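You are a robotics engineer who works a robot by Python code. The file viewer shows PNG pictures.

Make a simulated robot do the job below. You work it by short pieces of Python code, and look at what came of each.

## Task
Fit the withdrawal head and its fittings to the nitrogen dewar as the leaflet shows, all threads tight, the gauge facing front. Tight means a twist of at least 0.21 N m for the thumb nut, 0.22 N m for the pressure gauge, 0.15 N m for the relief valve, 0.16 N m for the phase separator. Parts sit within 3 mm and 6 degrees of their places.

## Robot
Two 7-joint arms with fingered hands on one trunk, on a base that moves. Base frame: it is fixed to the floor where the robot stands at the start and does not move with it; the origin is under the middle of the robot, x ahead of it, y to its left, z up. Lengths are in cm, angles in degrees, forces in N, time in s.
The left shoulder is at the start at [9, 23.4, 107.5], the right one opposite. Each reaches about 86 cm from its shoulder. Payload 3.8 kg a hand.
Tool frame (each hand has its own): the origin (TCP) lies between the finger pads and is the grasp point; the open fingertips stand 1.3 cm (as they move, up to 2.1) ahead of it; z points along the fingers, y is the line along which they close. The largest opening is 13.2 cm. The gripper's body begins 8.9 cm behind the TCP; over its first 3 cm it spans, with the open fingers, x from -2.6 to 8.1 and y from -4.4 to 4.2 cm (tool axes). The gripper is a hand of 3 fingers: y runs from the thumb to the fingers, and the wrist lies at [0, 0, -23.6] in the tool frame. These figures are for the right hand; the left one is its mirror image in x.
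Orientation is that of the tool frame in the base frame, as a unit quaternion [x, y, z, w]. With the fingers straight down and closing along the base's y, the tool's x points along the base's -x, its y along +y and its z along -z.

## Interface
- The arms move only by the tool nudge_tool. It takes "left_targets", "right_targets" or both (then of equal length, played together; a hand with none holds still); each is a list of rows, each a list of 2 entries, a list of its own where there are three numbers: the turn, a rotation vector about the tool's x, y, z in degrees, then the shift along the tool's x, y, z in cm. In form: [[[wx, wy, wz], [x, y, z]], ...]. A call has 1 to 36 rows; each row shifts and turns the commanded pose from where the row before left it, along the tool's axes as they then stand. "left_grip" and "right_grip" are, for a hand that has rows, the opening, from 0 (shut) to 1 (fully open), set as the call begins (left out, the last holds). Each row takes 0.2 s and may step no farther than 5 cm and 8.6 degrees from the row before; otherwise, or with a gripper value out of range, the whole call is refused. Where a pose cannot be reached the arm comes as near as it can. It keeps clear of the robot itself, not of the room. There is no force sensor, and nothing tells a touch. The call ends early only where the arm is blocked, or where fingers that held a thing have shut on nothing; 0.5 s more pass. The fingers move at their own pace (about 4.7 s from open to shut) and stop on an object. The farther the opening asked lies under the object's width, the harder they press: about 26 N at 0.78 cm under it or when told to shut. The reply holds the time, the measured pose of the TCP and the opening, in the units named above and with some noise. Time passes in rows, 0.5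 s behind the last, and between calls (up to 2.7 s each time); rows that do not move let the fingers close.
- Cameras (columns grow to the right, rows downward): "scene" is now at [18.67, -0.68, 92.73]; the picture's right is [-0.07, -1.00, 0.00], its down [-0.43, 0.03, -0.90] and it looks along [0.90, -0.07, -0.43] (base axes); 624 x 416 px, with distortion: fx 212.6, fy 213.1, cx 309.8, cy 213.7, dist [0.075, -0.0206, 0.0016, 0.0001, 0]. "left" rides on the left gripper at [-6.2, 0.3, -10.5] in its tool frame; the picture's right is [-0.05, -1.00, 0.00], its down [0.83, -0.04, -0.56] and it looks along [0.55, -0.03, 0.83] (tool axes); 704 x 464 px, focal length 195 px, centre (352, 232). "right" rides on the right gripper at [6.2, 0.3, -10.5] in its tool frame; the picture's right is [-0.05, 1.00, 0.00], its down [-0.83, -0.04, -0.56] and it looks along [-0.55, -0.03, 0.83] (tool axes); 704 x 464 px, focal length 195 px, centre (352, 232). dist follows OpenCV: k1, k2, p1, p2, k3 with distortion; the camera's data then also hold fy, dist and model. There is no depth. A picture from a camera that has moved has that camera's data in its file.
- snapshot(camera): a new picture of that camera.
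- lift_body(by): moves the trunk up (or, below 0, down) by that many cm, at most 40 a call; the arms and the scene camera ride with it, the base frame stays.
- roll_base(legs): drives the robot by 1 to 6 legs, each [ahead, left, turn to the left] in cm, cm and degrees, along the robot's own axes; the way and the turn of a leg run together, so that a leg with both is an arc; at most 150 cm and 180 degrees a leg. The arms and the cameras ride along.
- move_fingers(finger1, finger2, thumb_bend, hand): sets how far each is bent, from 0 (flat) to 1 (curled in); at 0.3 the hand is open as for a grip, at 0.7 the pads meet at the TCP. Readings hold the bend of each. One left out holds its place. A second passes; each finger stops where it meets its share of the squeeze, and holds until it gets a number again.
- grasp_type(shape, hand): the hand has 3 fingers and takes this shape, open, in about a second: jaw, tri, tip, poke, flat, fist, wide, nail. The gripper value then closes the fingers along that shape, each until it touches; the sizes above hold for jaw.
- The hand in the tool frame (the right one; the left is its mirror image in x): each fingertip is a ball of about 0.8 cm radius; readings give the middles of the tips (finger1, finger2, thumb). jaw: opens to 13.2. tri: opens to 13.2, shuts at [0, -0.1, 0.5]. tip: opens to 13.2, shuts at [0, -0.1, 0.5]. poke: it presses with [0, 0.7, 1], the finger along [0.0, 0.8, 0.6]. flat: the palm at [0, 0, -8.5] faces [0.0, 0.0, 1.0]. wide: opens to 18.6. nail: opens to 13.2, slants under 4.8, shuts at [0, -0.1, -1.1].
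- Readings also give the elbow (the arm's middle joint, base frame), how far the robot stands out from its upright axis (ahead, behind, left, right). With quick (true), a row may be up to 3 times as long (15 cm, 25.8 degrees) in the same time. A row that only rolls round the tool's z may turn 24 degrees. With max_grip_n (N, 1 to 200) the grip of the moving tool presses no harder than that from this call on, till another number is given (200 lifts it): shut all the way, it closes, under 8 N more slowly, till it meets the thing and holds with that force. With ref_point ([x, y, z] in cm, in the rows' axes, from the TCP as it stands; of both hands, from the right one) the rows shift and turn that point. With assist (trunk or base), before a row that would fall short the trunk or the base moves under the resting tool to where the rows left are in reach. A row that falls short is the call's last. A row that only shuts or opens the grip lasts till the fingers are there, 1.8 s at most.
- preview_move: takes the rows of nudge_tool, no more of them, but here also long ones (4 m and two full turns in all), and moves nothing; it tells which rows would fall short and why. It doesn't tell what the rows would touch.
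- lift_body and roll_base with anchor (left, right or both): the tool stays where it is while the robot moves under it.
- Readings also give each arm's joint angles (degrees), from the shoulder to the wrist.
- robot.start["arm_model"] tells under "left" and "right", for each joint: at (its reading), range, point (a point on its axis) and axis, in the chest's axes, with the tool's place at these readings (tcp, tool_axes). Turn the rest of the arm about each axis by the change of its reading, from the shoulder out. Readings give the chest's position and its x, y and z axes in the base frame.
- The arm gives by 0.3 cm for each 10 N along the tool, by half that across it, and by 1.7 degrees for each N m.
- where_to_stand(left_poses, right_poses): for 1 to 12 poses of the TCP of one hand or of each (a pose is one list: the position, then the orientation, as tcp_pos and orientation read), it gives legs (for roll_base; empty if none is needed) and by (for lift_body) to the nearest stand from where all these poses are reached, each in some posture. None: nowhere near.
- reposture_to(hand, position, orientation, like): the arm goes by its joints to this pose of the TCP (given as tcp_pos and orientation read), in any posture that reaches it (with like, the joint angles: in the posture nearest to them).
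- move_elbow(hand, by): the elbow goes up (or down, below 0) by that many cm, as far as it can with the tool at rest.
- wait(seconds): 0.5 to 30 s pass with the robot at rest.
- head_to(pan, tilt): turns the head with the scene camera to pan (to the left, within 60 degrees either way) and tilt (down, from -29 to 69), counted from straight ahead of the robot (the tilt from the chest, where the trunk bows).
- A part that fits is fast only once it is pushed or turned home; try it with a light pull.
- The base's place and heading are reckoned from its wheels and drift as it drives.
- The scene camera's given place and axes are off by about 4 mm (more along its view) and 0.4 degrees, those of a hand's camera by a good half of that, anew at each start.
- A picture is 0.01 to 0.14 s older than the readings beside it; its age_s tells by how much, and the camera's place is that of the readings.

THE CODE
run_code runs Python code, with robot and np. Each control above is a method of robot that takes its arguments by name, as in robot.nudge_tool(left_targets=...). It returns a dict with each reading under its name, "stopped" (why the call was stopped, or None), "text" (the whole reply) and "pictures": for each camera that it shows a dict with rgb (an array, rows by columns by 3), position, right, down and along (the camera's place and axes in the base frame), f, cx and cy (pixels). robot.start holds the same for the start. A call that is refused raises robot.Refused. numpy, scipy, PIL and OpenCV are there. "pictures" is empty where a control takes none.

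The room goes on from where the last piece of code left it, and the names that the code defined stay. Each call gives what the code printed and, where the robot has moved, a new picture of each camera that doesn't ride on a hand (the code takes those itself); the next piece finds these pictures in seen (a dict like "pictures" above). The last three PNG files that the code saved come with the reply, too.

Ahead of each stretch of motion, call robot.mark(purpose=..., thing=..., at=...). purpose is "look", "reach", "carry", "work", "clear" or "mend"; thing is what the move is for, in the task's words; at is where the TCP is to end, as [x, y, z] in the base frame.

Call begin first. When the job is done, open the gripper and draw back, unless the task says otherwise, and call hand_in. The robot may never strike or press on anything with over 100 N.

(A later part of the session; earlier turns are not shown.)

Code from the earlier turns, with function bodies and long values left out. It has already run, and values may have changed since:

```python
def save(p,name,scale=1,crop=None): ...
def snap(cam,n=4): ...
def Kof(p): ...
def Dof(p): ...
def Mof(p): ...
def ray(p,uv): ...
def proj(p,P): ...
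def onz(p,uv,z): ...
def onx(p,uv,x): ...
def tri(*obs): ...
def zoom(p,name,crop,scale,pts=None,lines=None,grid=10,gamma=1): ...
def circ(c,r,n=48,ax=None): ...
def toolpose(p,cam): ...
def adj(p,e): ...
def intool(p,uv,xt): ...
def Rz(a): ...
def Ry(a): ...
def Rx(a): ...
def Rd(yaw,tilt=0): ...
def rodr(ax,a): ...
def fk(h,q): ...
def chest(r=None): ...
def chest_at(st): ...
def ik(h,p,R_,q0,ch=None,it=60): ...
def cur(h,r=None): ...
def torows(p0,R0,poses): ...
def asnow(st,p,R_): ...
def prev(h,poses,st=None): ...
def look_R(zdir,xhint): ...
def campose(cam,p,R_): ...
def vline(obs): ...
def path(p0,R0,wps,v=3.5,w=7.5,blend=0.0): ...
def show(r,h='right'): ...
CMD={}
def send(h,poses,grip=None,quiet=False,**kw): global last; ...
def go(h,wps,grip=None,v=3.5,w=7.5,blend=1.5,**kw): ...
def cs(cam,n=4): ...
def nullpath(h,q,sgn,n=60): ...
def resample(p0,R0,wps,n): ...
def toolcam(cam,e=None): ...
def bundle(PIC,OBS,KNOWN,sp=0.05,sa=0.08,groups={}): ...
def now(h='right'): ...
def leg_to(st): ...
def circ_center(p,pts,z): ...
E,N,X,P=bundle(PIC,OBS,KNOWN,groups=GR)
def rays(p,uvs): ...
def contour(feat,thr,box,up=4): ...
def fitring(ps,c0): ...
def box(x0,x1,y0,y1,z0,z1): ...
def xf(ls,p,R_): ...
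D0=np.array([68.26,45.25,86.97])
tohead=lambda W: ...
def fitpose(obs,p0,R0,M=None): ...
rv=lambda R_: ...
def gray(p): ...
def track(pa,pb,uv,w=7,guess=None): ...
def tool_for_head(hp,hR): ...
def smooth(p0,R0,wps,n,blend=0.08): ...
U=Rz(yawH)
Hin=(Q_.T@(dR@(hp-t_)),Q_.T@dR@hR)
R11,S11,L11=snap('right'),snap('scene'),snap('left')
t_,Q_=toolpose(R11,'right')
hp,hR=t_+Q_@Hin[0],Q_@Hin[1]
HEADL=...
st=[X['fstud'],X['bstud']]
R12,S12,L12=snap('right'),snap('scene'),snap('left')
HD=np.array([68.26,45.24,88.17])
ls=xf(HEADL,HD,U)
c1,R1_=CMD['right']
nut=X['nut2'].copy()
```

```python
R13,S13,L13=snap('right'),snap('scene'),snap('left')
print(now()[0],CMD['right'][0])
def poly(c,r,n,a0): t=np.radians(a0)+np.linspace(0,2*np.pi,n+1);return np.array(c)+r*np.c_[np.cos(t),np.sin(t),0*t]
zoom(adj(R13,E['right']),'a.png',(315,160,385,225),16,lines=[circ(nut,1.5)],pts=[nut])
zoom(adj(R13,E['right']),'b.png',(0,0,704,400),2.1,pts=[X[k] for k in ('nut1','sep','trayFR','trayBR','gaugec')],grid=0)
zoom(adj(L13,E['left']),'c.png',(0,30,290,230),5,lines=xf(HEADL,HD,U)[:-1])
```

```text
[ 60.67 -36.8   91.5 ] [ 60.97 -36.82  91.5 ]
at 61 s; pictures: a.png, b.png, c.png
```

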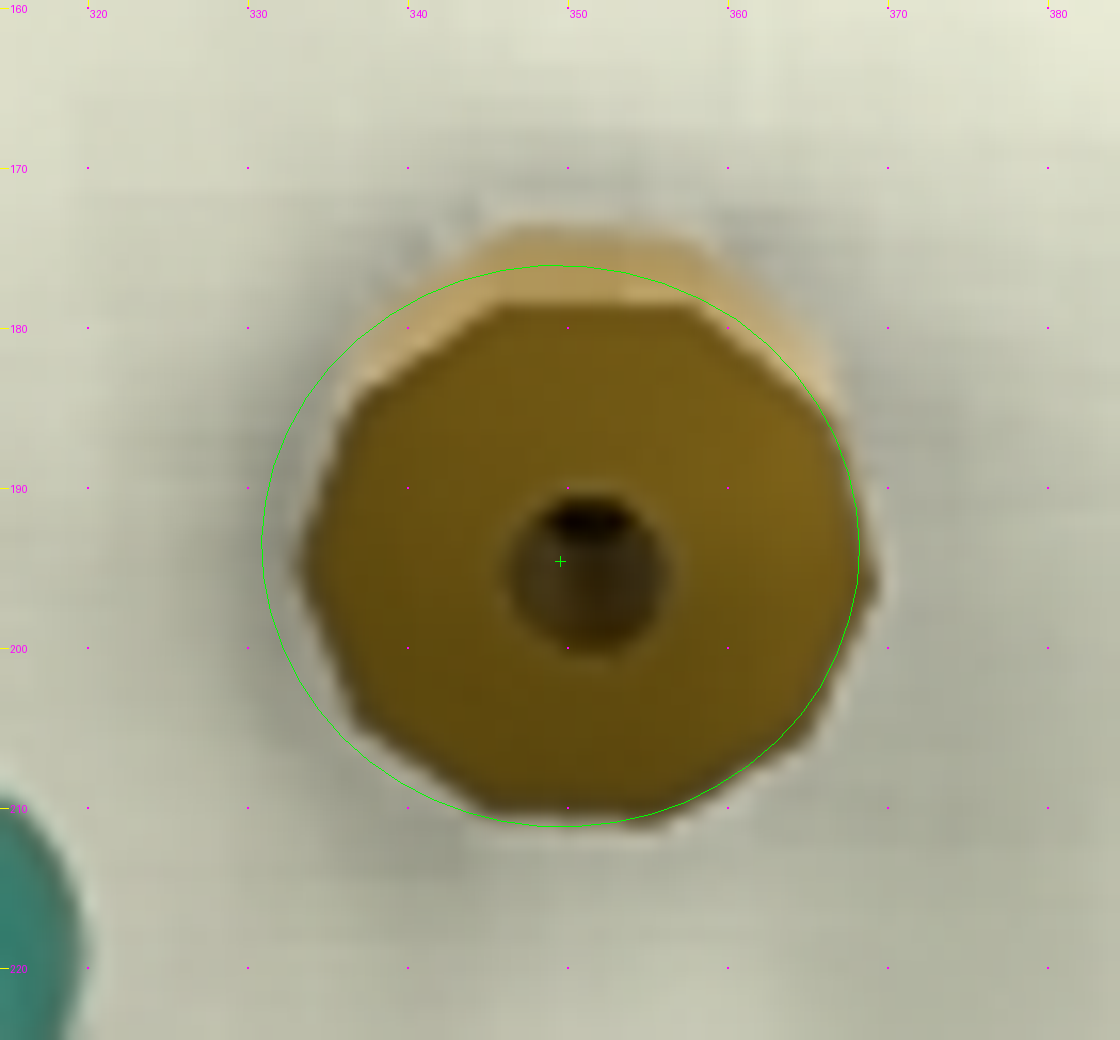

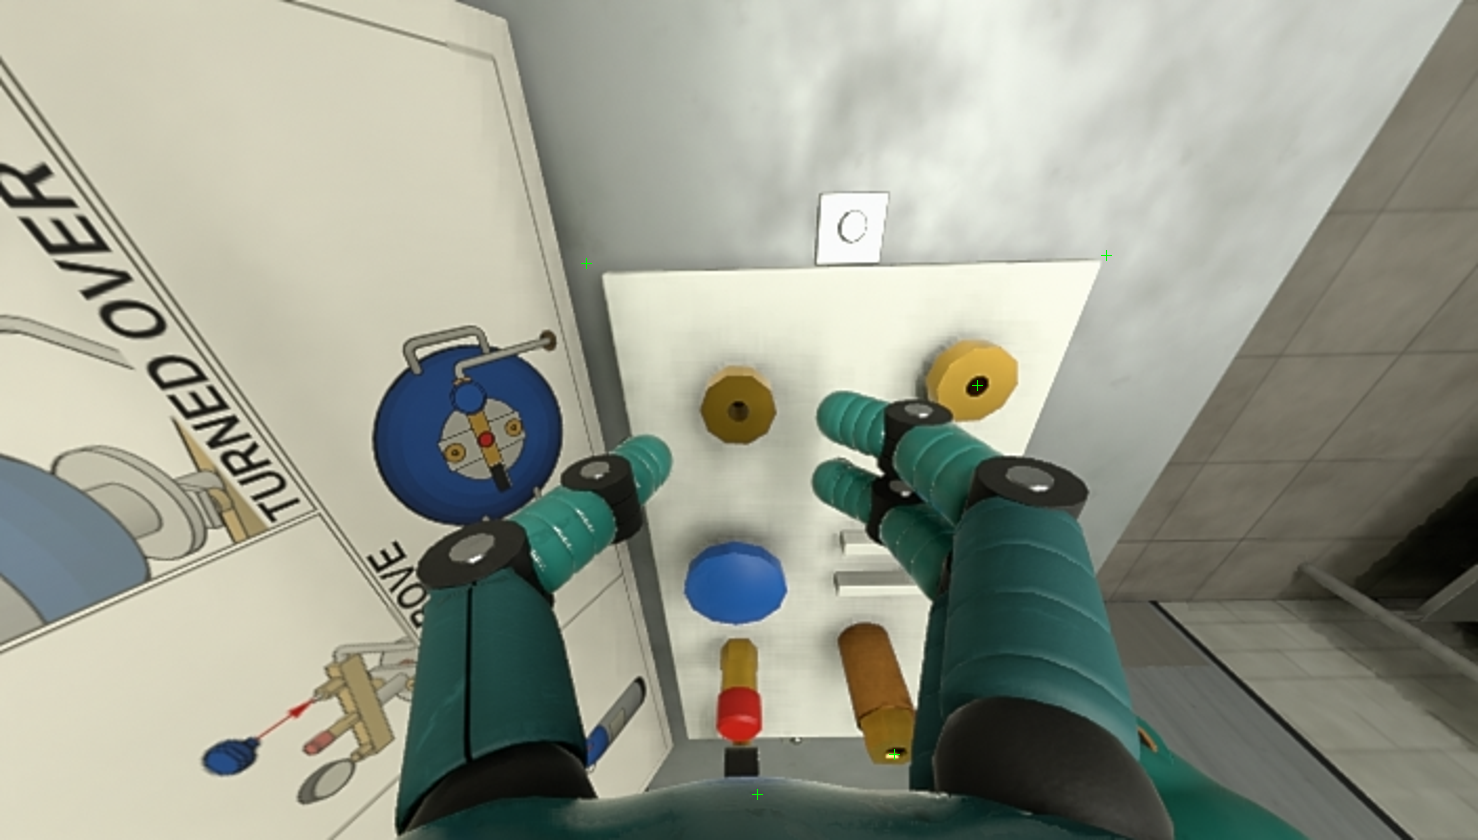

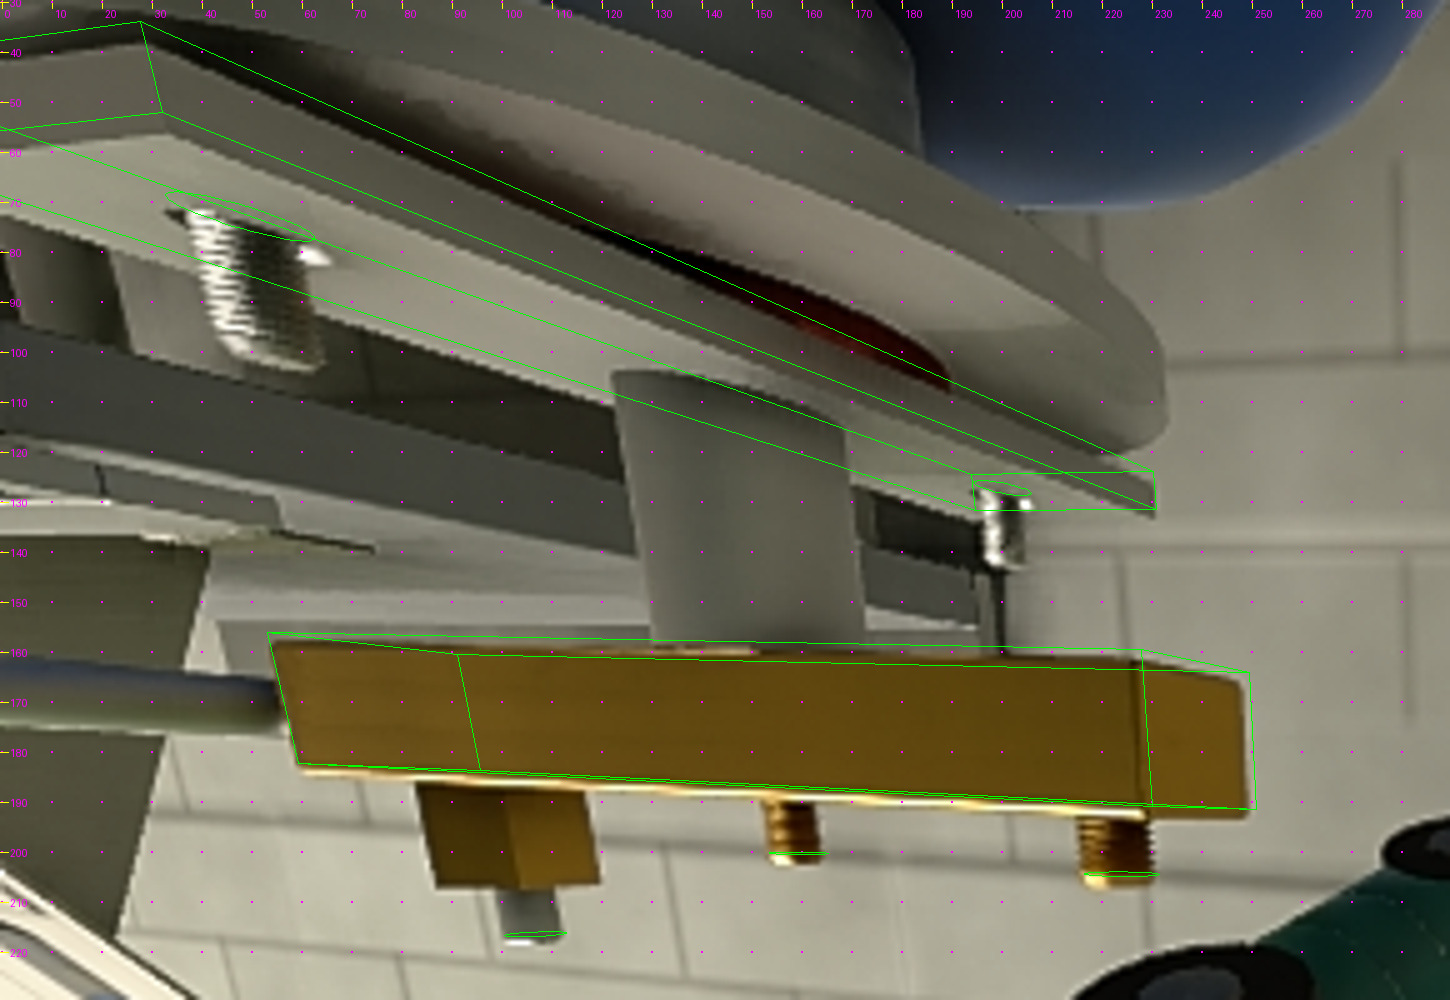

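```python
p=adj(R13,E['right'])
nc=onz(p,(351.3,195.5),87.3);c1_,c2_=onz(p,(333,195),87.3),onz(p,(369.6,196),87.3);print(nc,np.linalg.norm(c1_-c2_),np.degrees(np.arctan2(*(c1_-c2_)[1::-1])))
def bias(): return CMD['right'][0]-now()[0]
Rn=Rd(90-2+18)
tgt=nc+bias()
go('right',[(tgt,Rn)],grip=0.28,v=2.2)
```

```text
[ 60.84 -36.71  87.3 ] 2.9615297195438712 -4.715363274915803
t 63.1 stopped None | tcp [ 60.88 -36.81  87.34] z [-0.006, 0.002, -1.0] yaw -254.31 | w 3.7 [[1.23, 2.71, 0.57], [-1.23, 2.63, 0.53], [-0.01, -2.84, 0.45]] | q [94.3, 109.4, -147.8, 61.6, -35.6, 53.8, -53.4] elb [41.96, -20.05, 126.9]
   err [-0.26 -0.08  0.04] [ 0.12  0.34 -0.31]
at 63 s; pictures: scene
```

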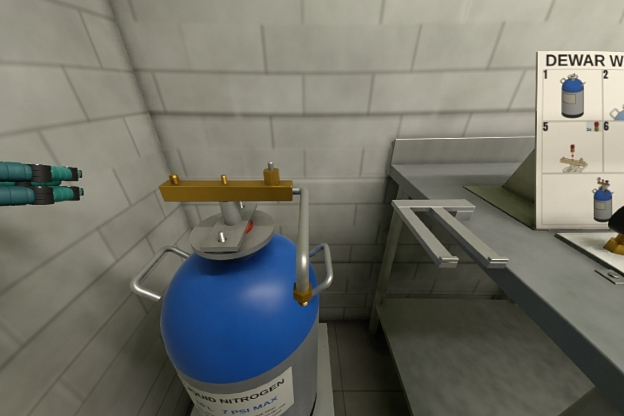

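```python
TC=toolcam('right')
def tpic(n=4):
    q=dict(TC);q['rgb']=snap('right',n)['rgb'];return q
print(now()[0],nc)
zoom(tpic(),'a.png',(300,175,410,255),11,lines=[circ([0,0,0],1.45),circ([0,0,0],.4)])
```

```text
[ 60.91 -36.91  87.24] [ 60.84 -36.71  87.3 ]
at 63 s; pictures: a.png
```

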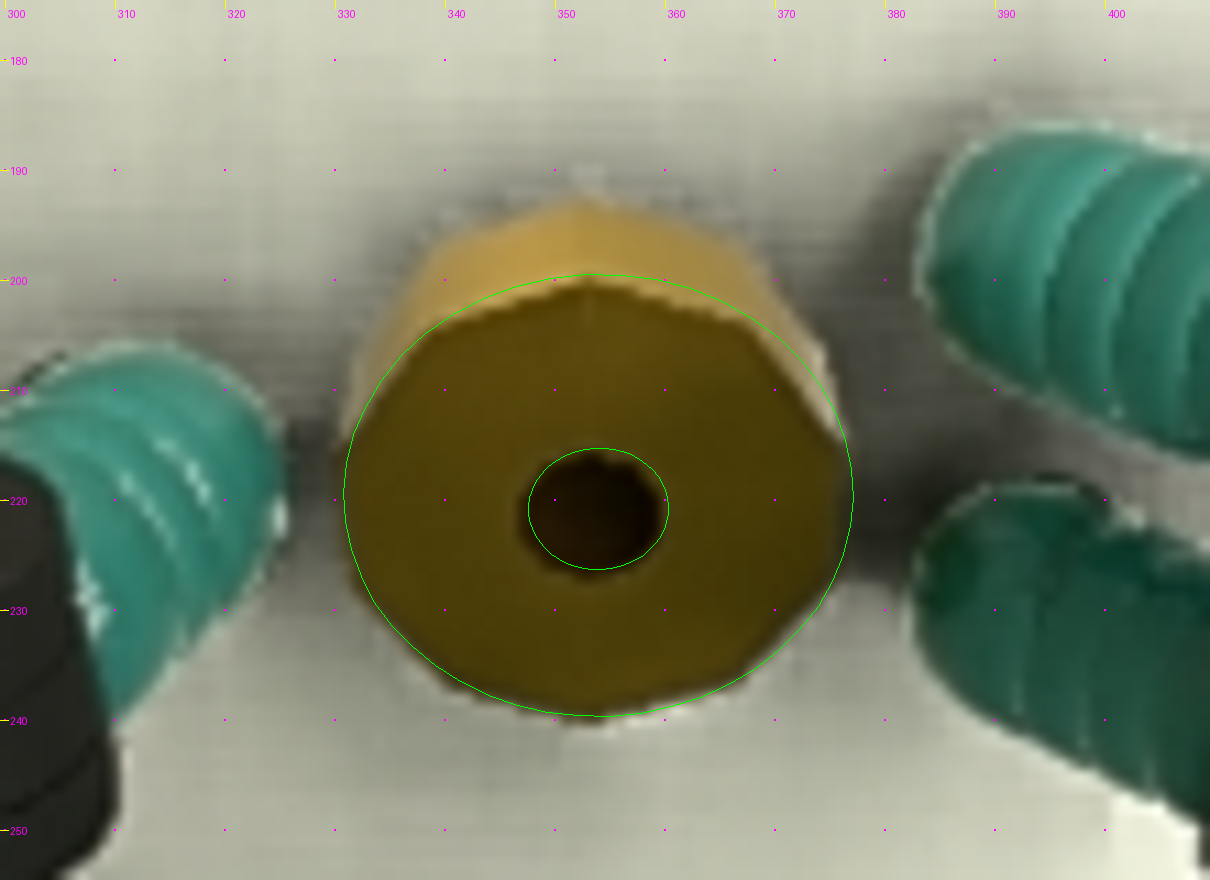

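```python
def hold(n,grip,**kw): return send('right',[CMD['right']]*n,grip=grip,**kw)
hold(1,0)
T14=tpic()
fs=np.array([63.28,45.38,89.57]);bs=np.array([73.22,45.07,89.57])
robot.mark(purpose='carry',thing='thumb nut',at=[63.3,45.4,91.2])
c1,R1_=CMD['right']
go('right',[(c1+[0,0,9],R1_),([60,-24,102],Rd(115)),([61.5,35,104],Rd(185)),([fs[0]-.3,fs[1],101],Rd(198)),([fs[0],fs[1],92.3],Rd(198))],v=4.5,blend=1.3)
```

```text
t 64.3 stopped None | tcp [ 60.87 -36.8   87.32] z [-0.006, 0.002, -1.0] yaw -254.31 | w 2.06 [[1.14, 1.76, 0.47], [-1.21, 1.89, 0.53], [0.02, -1.81, 0.4]] | q [94.3, 109.4, -147.8, 61.7, -35.6, 53.8, -53.4] elb [41.96, -20.05, 126.9]
   err [-0.27 -0.07  0.02] [ 0.12  0.34 -0.31]
t 69.6 stopped None | tcp [62.97 45.3  92.39] z [-0.007, -0.005, -1.0] yaw -162.05 | w 2.04 [[1.19, 1.58, 0.55], [-1.21, 1.89, 0.53], [-0.06, -1.68, 0.37]] | q [99.1, 33.2, -86.8, 86.5, -83.3, 77.7, -15.5] elb [61.63, 16.36, 122.28]
   err [-0.31 -0.08  0.09] [-0.3   0.42 -0.05]
at 70 s; pictures: scene
```

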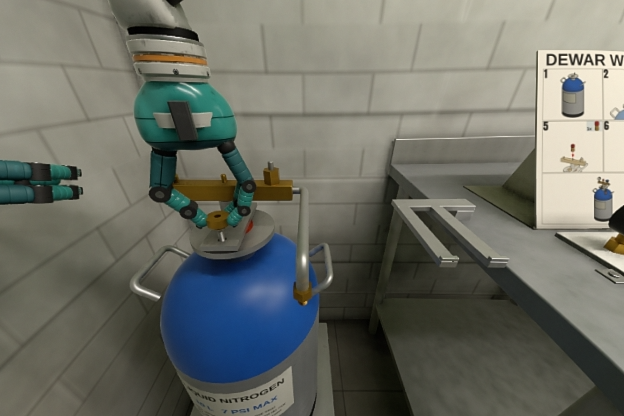

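```python
def nutlines(c,R_=np.eye(3),a0=0): return xf([poly([0,0,0],1.46,10,a0),poly([0,0,-1.2],1.46,10,a0),circ([0,0,-1.65],.9),circ([0,0,0],.4)],c,R_)
def studlines(c,r=.4,h=1.35): return [circ(c,r),circ(np.array(c)-[0,0,h],r)]
def around(p,W,rad):
    uv=proj(p,np.array(W)+rad*np.r_[np.eye(3),-np.eye(3)]);b=np.r_[uv.min(0),uv.max(0)];h,w=np.asarray(p['rgb']).shape[:2]
    return [max(0,int(b[0])),max(0,int(b[1])),min(w,int(b[2])+1),min(h,int(b[3])+1)]
def views(W,rad,lines=None,pts=None,which=('right','left','scene'),size=1100,gamma=.8):
    out={}
    for cam,fn in zip(which,('a.png','b.png','c.png')):
        p=cs(cam);out[cam]=p;b=around(p,W,rad);zoom(p,fn,b,min(16,size/max(b[2]-b[0],b[3]-b[1])),lines=lines,pts=pts,gamma=gamma)
    return out
t_,Q_=now();print(t_,CMD['right'][0])
V=views(fs+[0,0,1.3],3.5,nutlines(t_,Rz(198),18)+studlines(fs))
```

```text
[63.07 45.38 92.32] [63.28 45.38 92.3 ]
at 70 s; pictures: a.png, b.png, c.png
```

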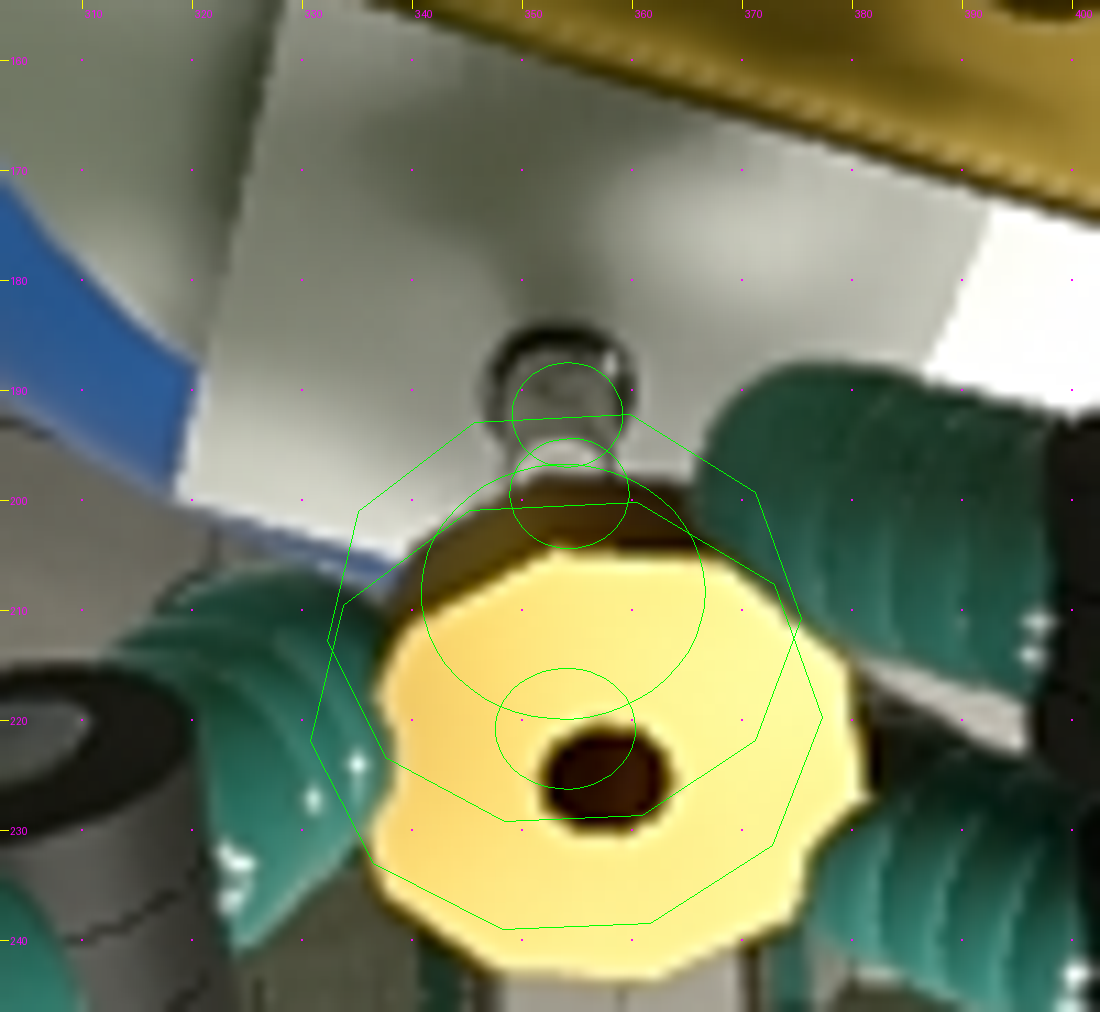

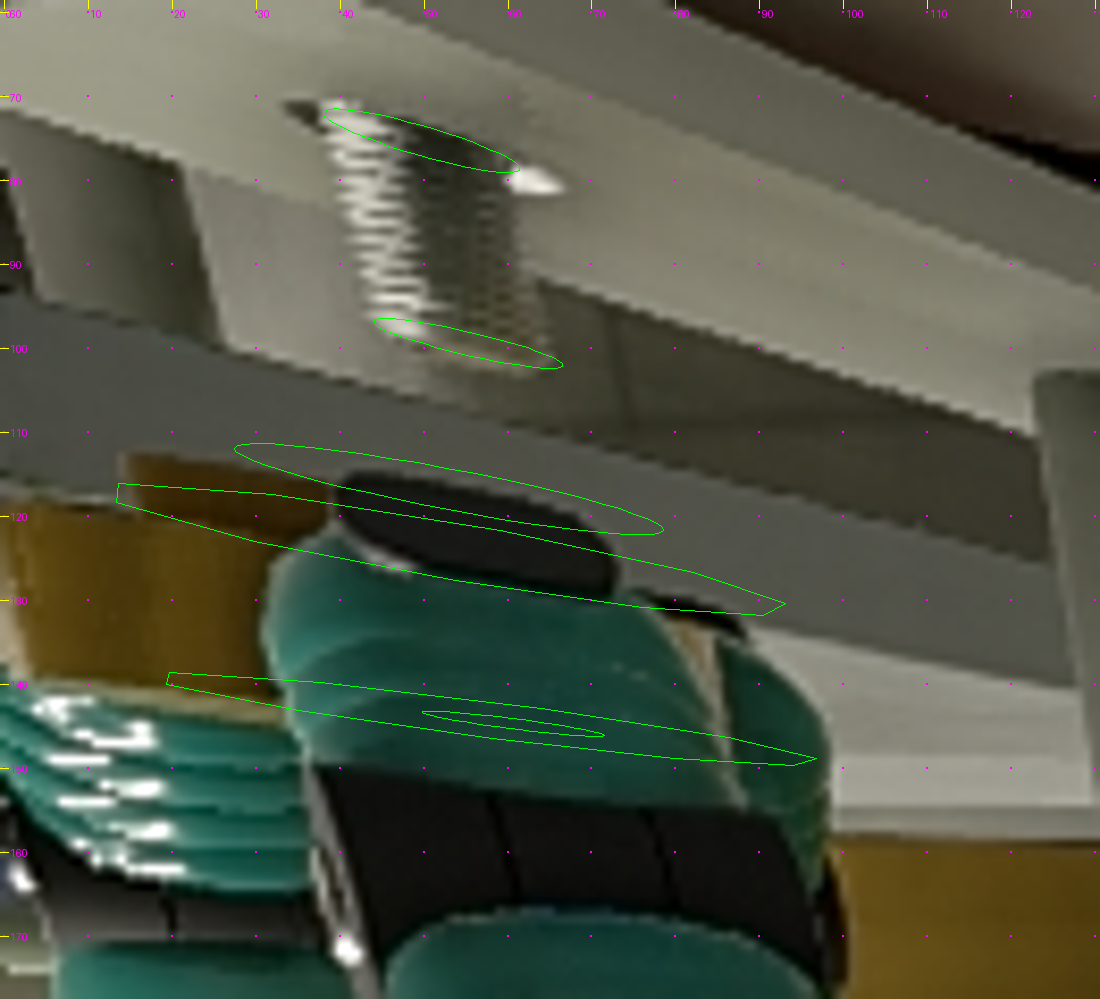

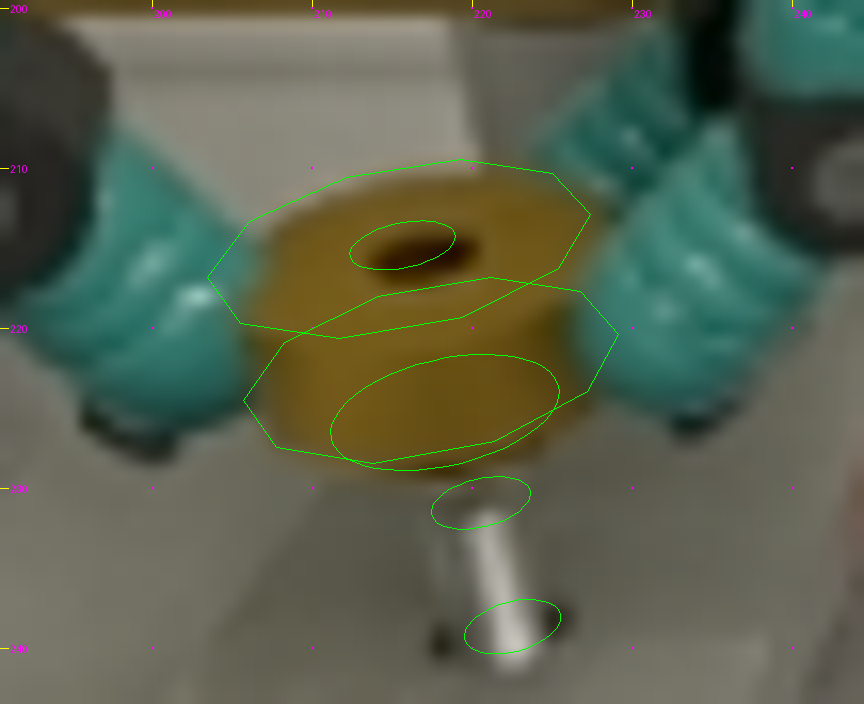

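```python
nW,e=tri((V['right'],(357.7,225.3)),(V['scene'],(217,215.6)));print('nut',nW,e,Q_.T@(nW-t_))
sW,e=tri((V['right'],(353.7,199)),(V['scene'],(220,231.2)),(V['left'],(55.3,100.7)));print('stud',sW,e)
hW,e=tri((V['right'],(353.2,190.3)),(V['scene'],(221.8,239)),(V['left'],(50,76)));print('hole',hW,e)
print(onz(V['right'],(353.2,190.3),88.27),onz(V['right'],(357.7,225.3),92.35))
zoom(T14,'a.png',(300,175,410,255),9,lines=[circ([0,0,0],1.45),circ([0,0,0],.4)])
zoom(V['left'],'b.png',(0,60,130,175),8,lines=nutlines(nW,Rz(193),18)+studlines(sW),gamma=.7)
zoom(V['right'],'c.png',(300,175,410,255),9,lines=nutlines(nW,Rz(193),18)+studlines(sW),gamma=.7)
```

```text
nut [62.82 45.09 92.34] [-0.43  0.06  0.24 -0.03] [-0.33  0.2  -0.02]
stud [63.26 45.43 89.6 ] [-0.1   0.68  0.14 -0.35  0.29 -0.94]
hole [63.31 45.47 88.2 ] [-0.06  1.28  0.23 -0.33  1.64 -0.83]
[63.44 45.5  88.27] [62.84 45.07 92.35]
at 70 s; pictures: a.png, b.png, c.png
```

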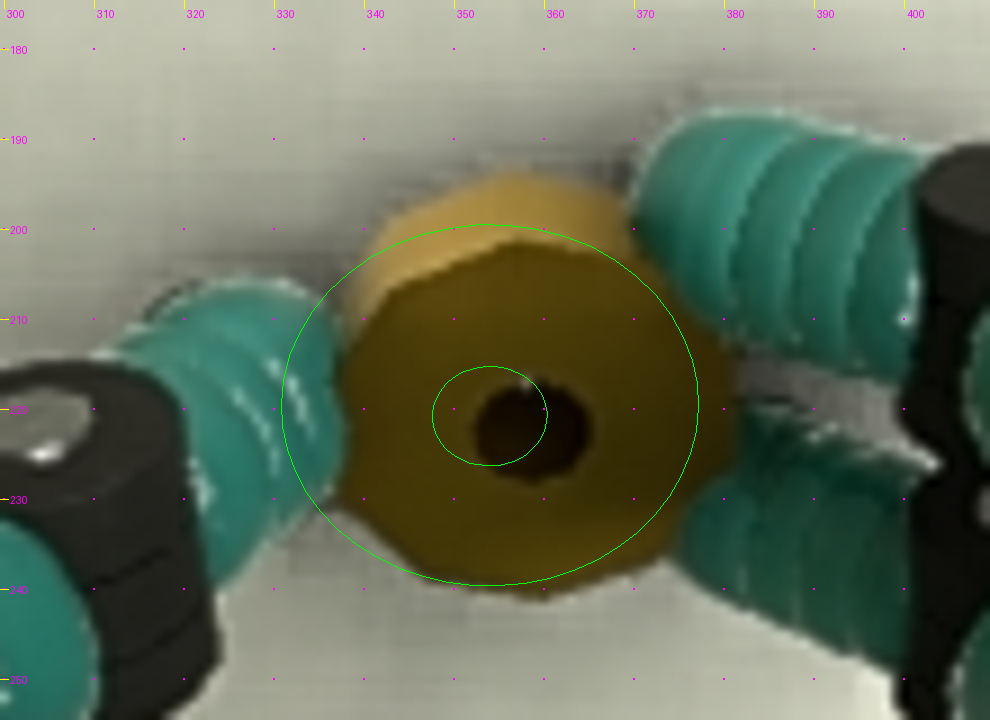

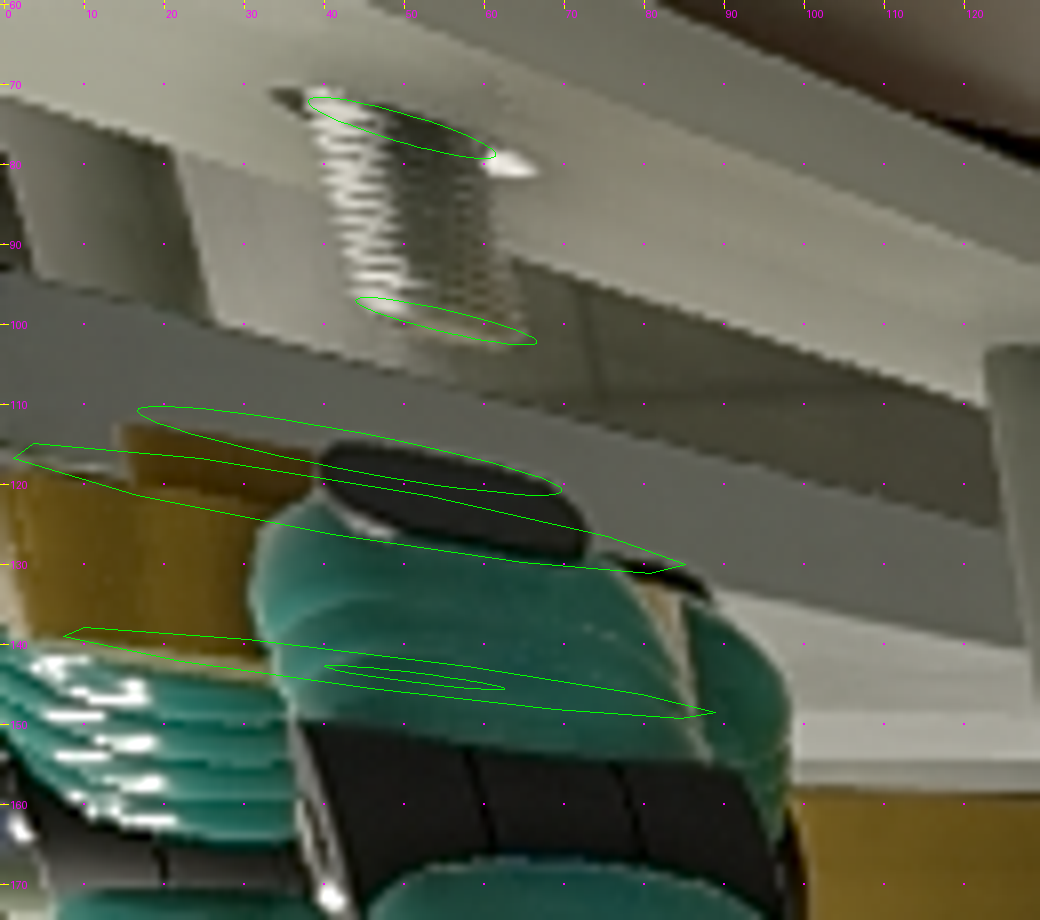

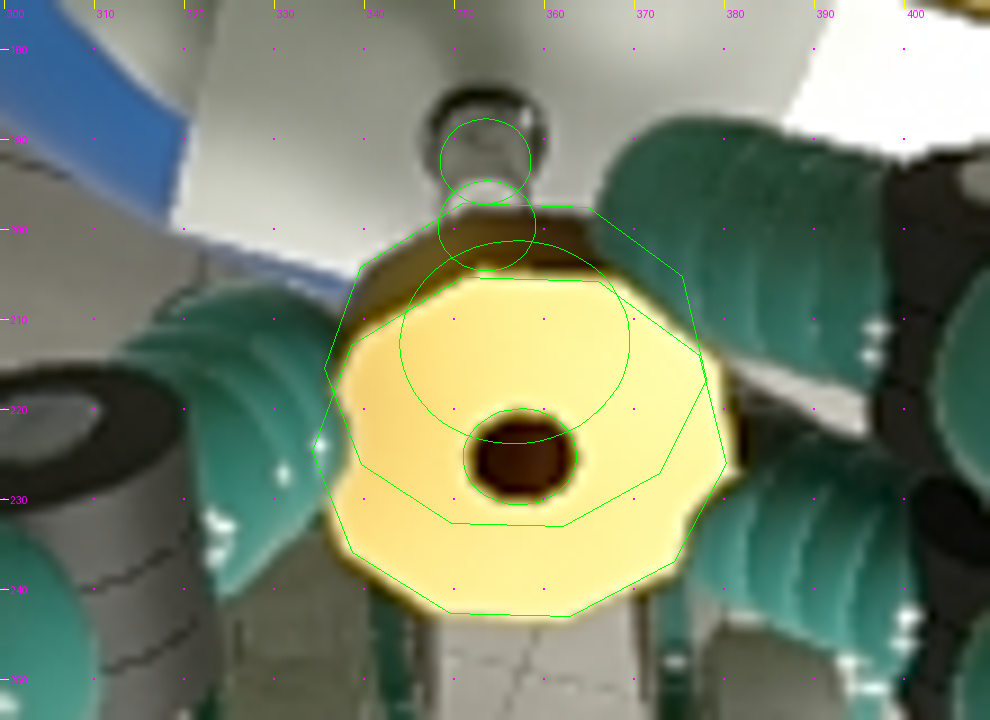

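```python
c1,R1_=CMD['right']
send('right',[(c1+[.35,.25,-.4],R1_),(c1+[.52,.37,-.95],R1_)])
nin=Q_.T@(nW-t_)
t_,Q_=now();print(t_,CMD['right'][0])
V=views(fs+[0,0,1.0],3,nutlines(t_+Q_@nin,Rz(193),18)+studlines(sW))
print(t_+Q_@nin)
```

```text
t 70.4 stopped None | tcp [63.65 45.71 91.48] z [-0.008, -0.003, -1.0] yaw -162.17 | w 2.04 [[1.21, 1.47, 0.46], [-1.21, 1.89, 0.53], [-0.06, -1.68, 0.37]] | q [98.2, 32.1, -87.2, 84.3, -83.8, 77.1, -16.9] elb [61.64, 16.59, 121.27]
   err [-0.15 -0.04  0.13] [-0.18  0.43 -0.17]
[63.71 45.59 91.42] [63.8  45.75 91.35]
[63.46 45.3  91.44]
at 70 s; pictures: scene, a.png, b.png, c.png
```

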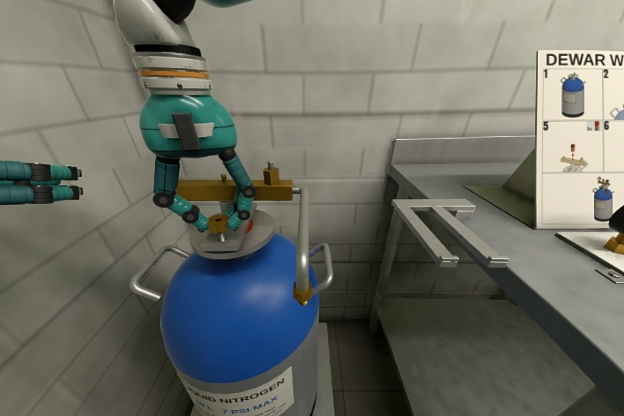

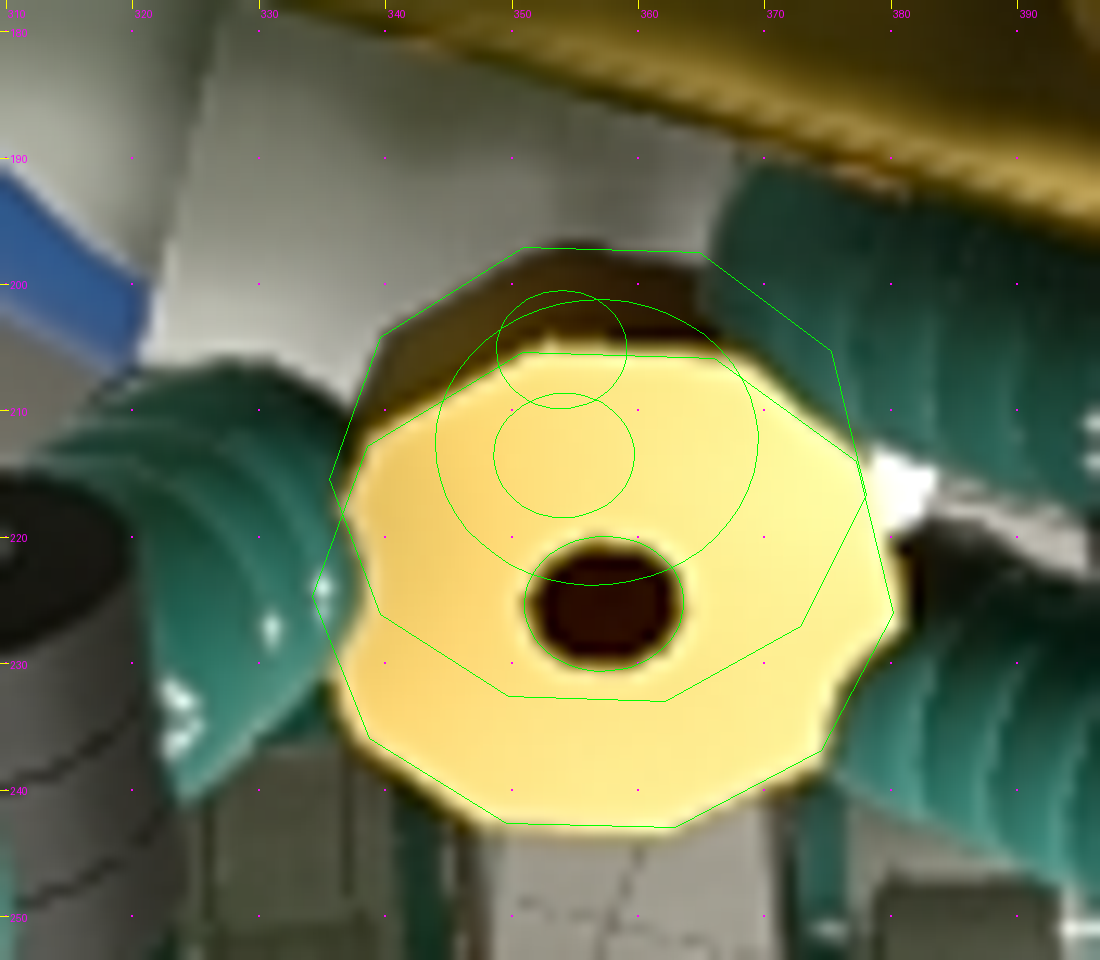

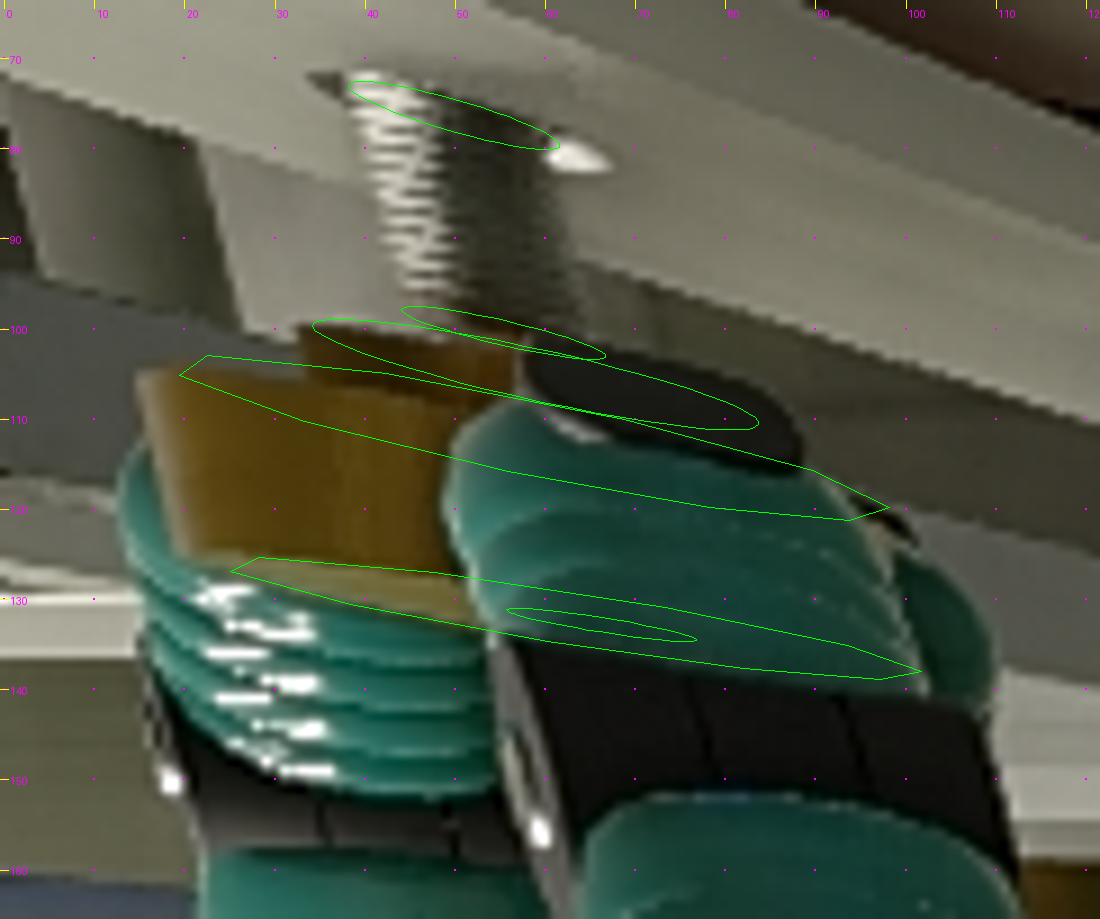

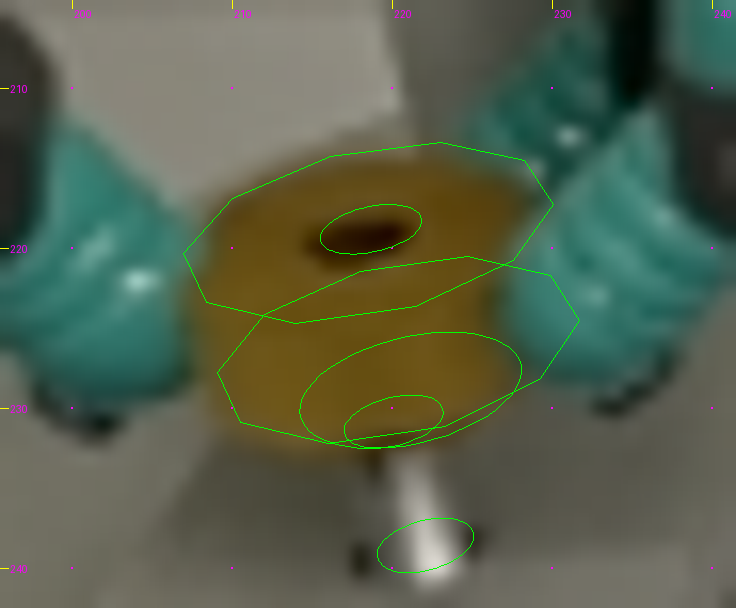

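```python
c1,R1_=CMD['right']
send('right',[(c1+[-.04,.04,-.25],R1_),(c1+[-.04,.04,-.55],R1_)])
t_,Q_=now();print(t_,CMD['right'][0])
ref=nutlines([sW[0],sW[1],91.2],Rz(193),18)+studlines(sW)
V=views(fs+[0,0,1.0],3,ref,which=('right','left'),size=900)
```

```text
t 71.1 stopped None | tcp [63.53 45.79 90.91] z [-0.007, -0.005, -1.0] yaw -162.17 | w 2.04 [[1.21, 1.47, 0.46], [-1.21, 1.89, 0.53], [-0.06, -1.68, 0.37]] | q [97.8, 31.7, -87.5, 84.0, -84.2, 76.7, -16.7] elb [61.58, 16.85, 121.14]
   err [-0.23  0.    0.11] [-0.3   0.42 -0.17]
[63.68 45.81 90.85] [63.76 45.79 90.8 ]
at 71 s; pictures: scene, a.png, b.png
```

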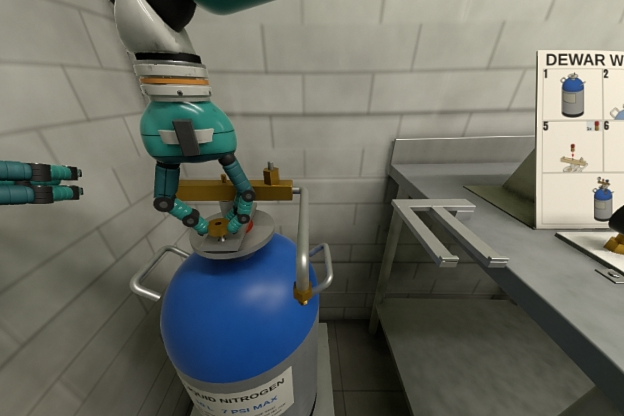

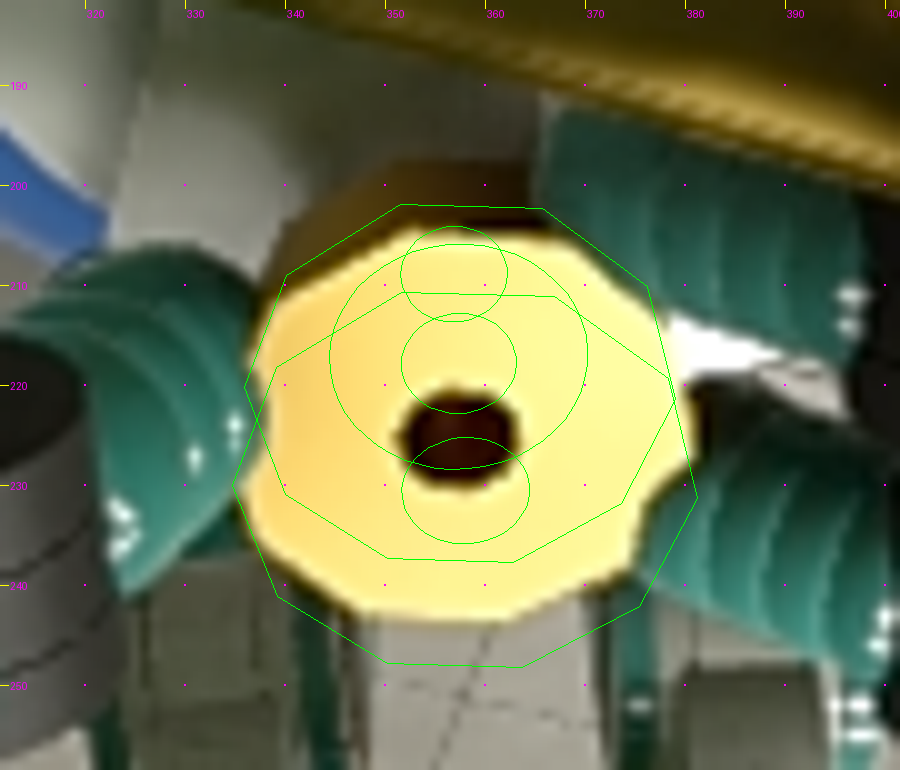

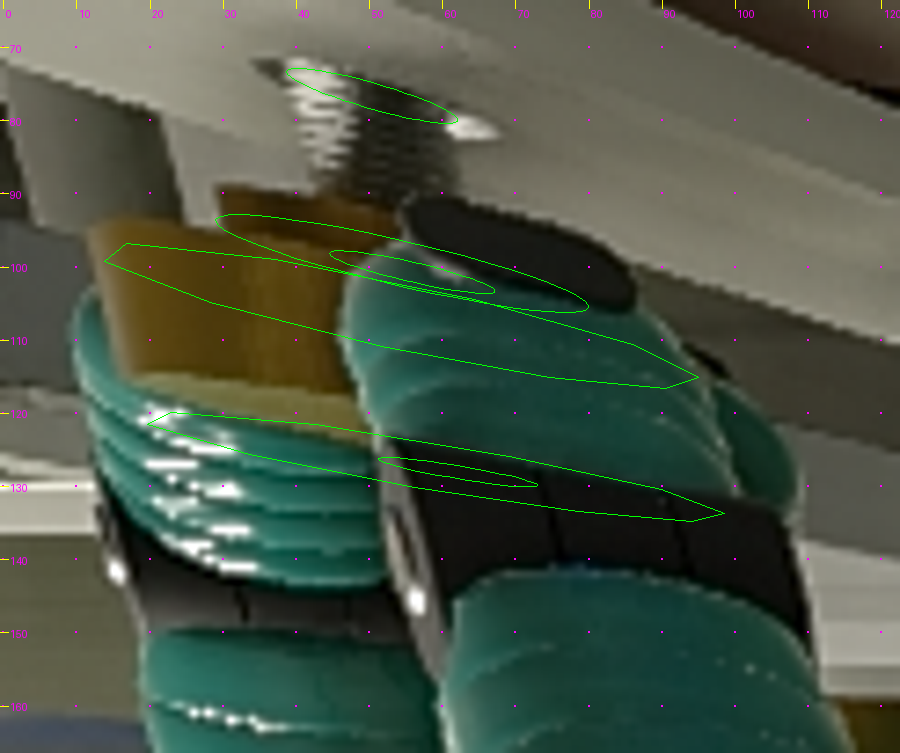

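```python
c1,R1_=CMD['right']
send('right',[(c1+[0,0,-.25],R1_),(c1+[0,0,-.55],R1_)])
t_,Q_=now();print(t_,CMD['right'][0])
V=views(fs+[0,0,.6],3,ref,which=('right','left'),size=900)
```

```text
t 71.8 stopped None | tcp [63.55 45.68 90.34] z [-0.007, -0.005, -1.0] yaw -162.17 | w 2.04 [[1.21, 1.47, 0.46], [-1.21, 1.89, 0.53], [-0.06, -1.68, 0.37]] | q [97.4, 31.5, -87.8, 83.9, -84.7, 76.3, -16.6] elb [61.28, 17.03, 120.51]
   err [-0.21 -0.11  0.09] [-0.3   0.42 -0.17]
[63.66 45.68 90.34] [63.76 45.79 90.25]
at 72 s; pictures: scene, a.png, b.png
```

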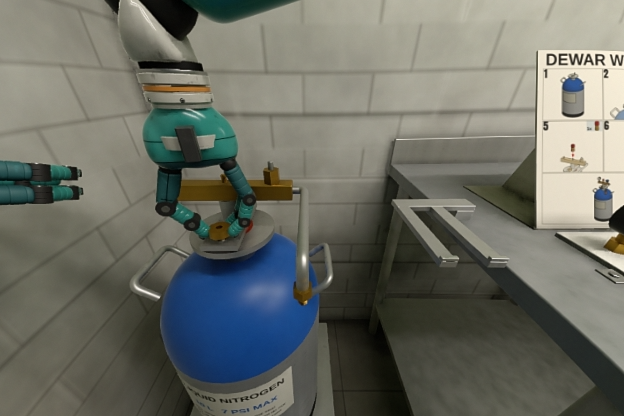

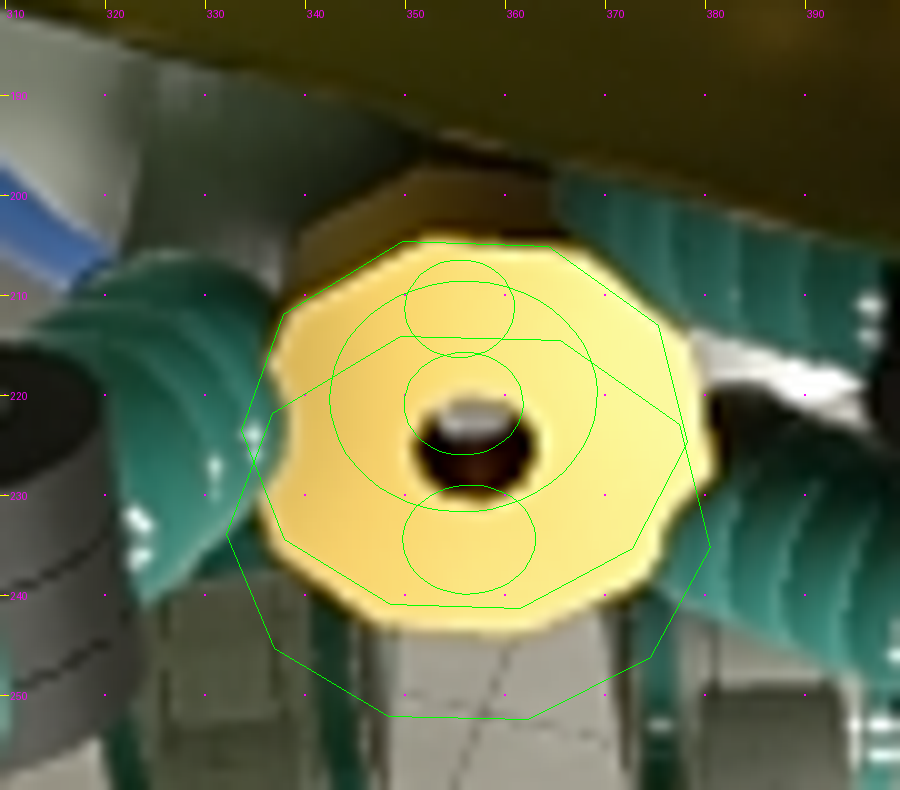

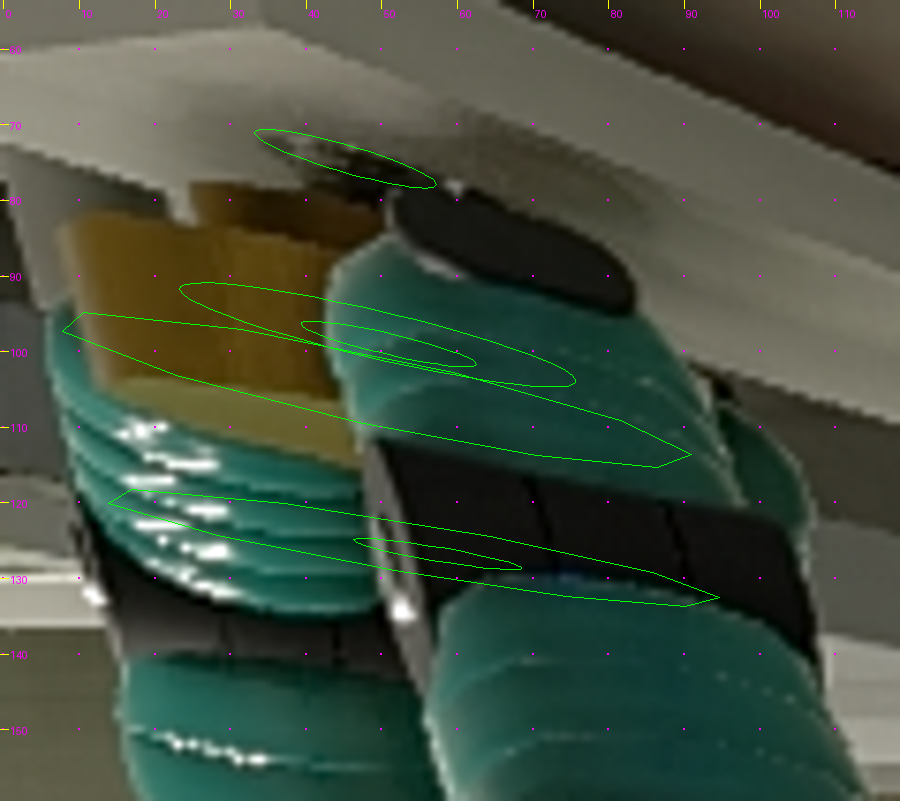

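```python
c1,R1_=CMD['right']
send('right',[(c1+[0,0,-.25],R1_),(c1+[0,0,-.45],R1_)])
t_,Q_=now();print(t_,CMD['right'][0])
Vp=V
V=views(fs+[0,0,.6],3,None,which=('right','left'),size=900)
print(track(Vp['left'],V['left'],(14,101),w=6)-(14,101),track(Vp['left'],V['left'],(34,56),w=8)-(34,56),track(Vp['right'],V['right'],(357,225),w=9)-(357,225))
```

```text
t 72.4 stopped None | tcp [63.55 45.83 90.2 ] z [-0.003, -0.007, -1.0] yaw -162.17 | w 2.06 [[1.21, 1.47, 0.46], [-1.23, 1.91, 0.34], [-0.06, -1.68, 0.37]] | q [97.2, 31.3, -87.8, 83.8, -84.8, 76.2, -16.7] elb [61.61, 17.1, 120.65]
   err [-0.21  0.04  0.4 ] [-0.38  0.17 -0.17]
[63.65 45.61 90.27] [63.76 45.79 89.8 ]
[ 0.82 -0.74] [ 1.06 -0.43] [0.08 0.63]
at 72 s; pictures: scene, a.png, b.png
```

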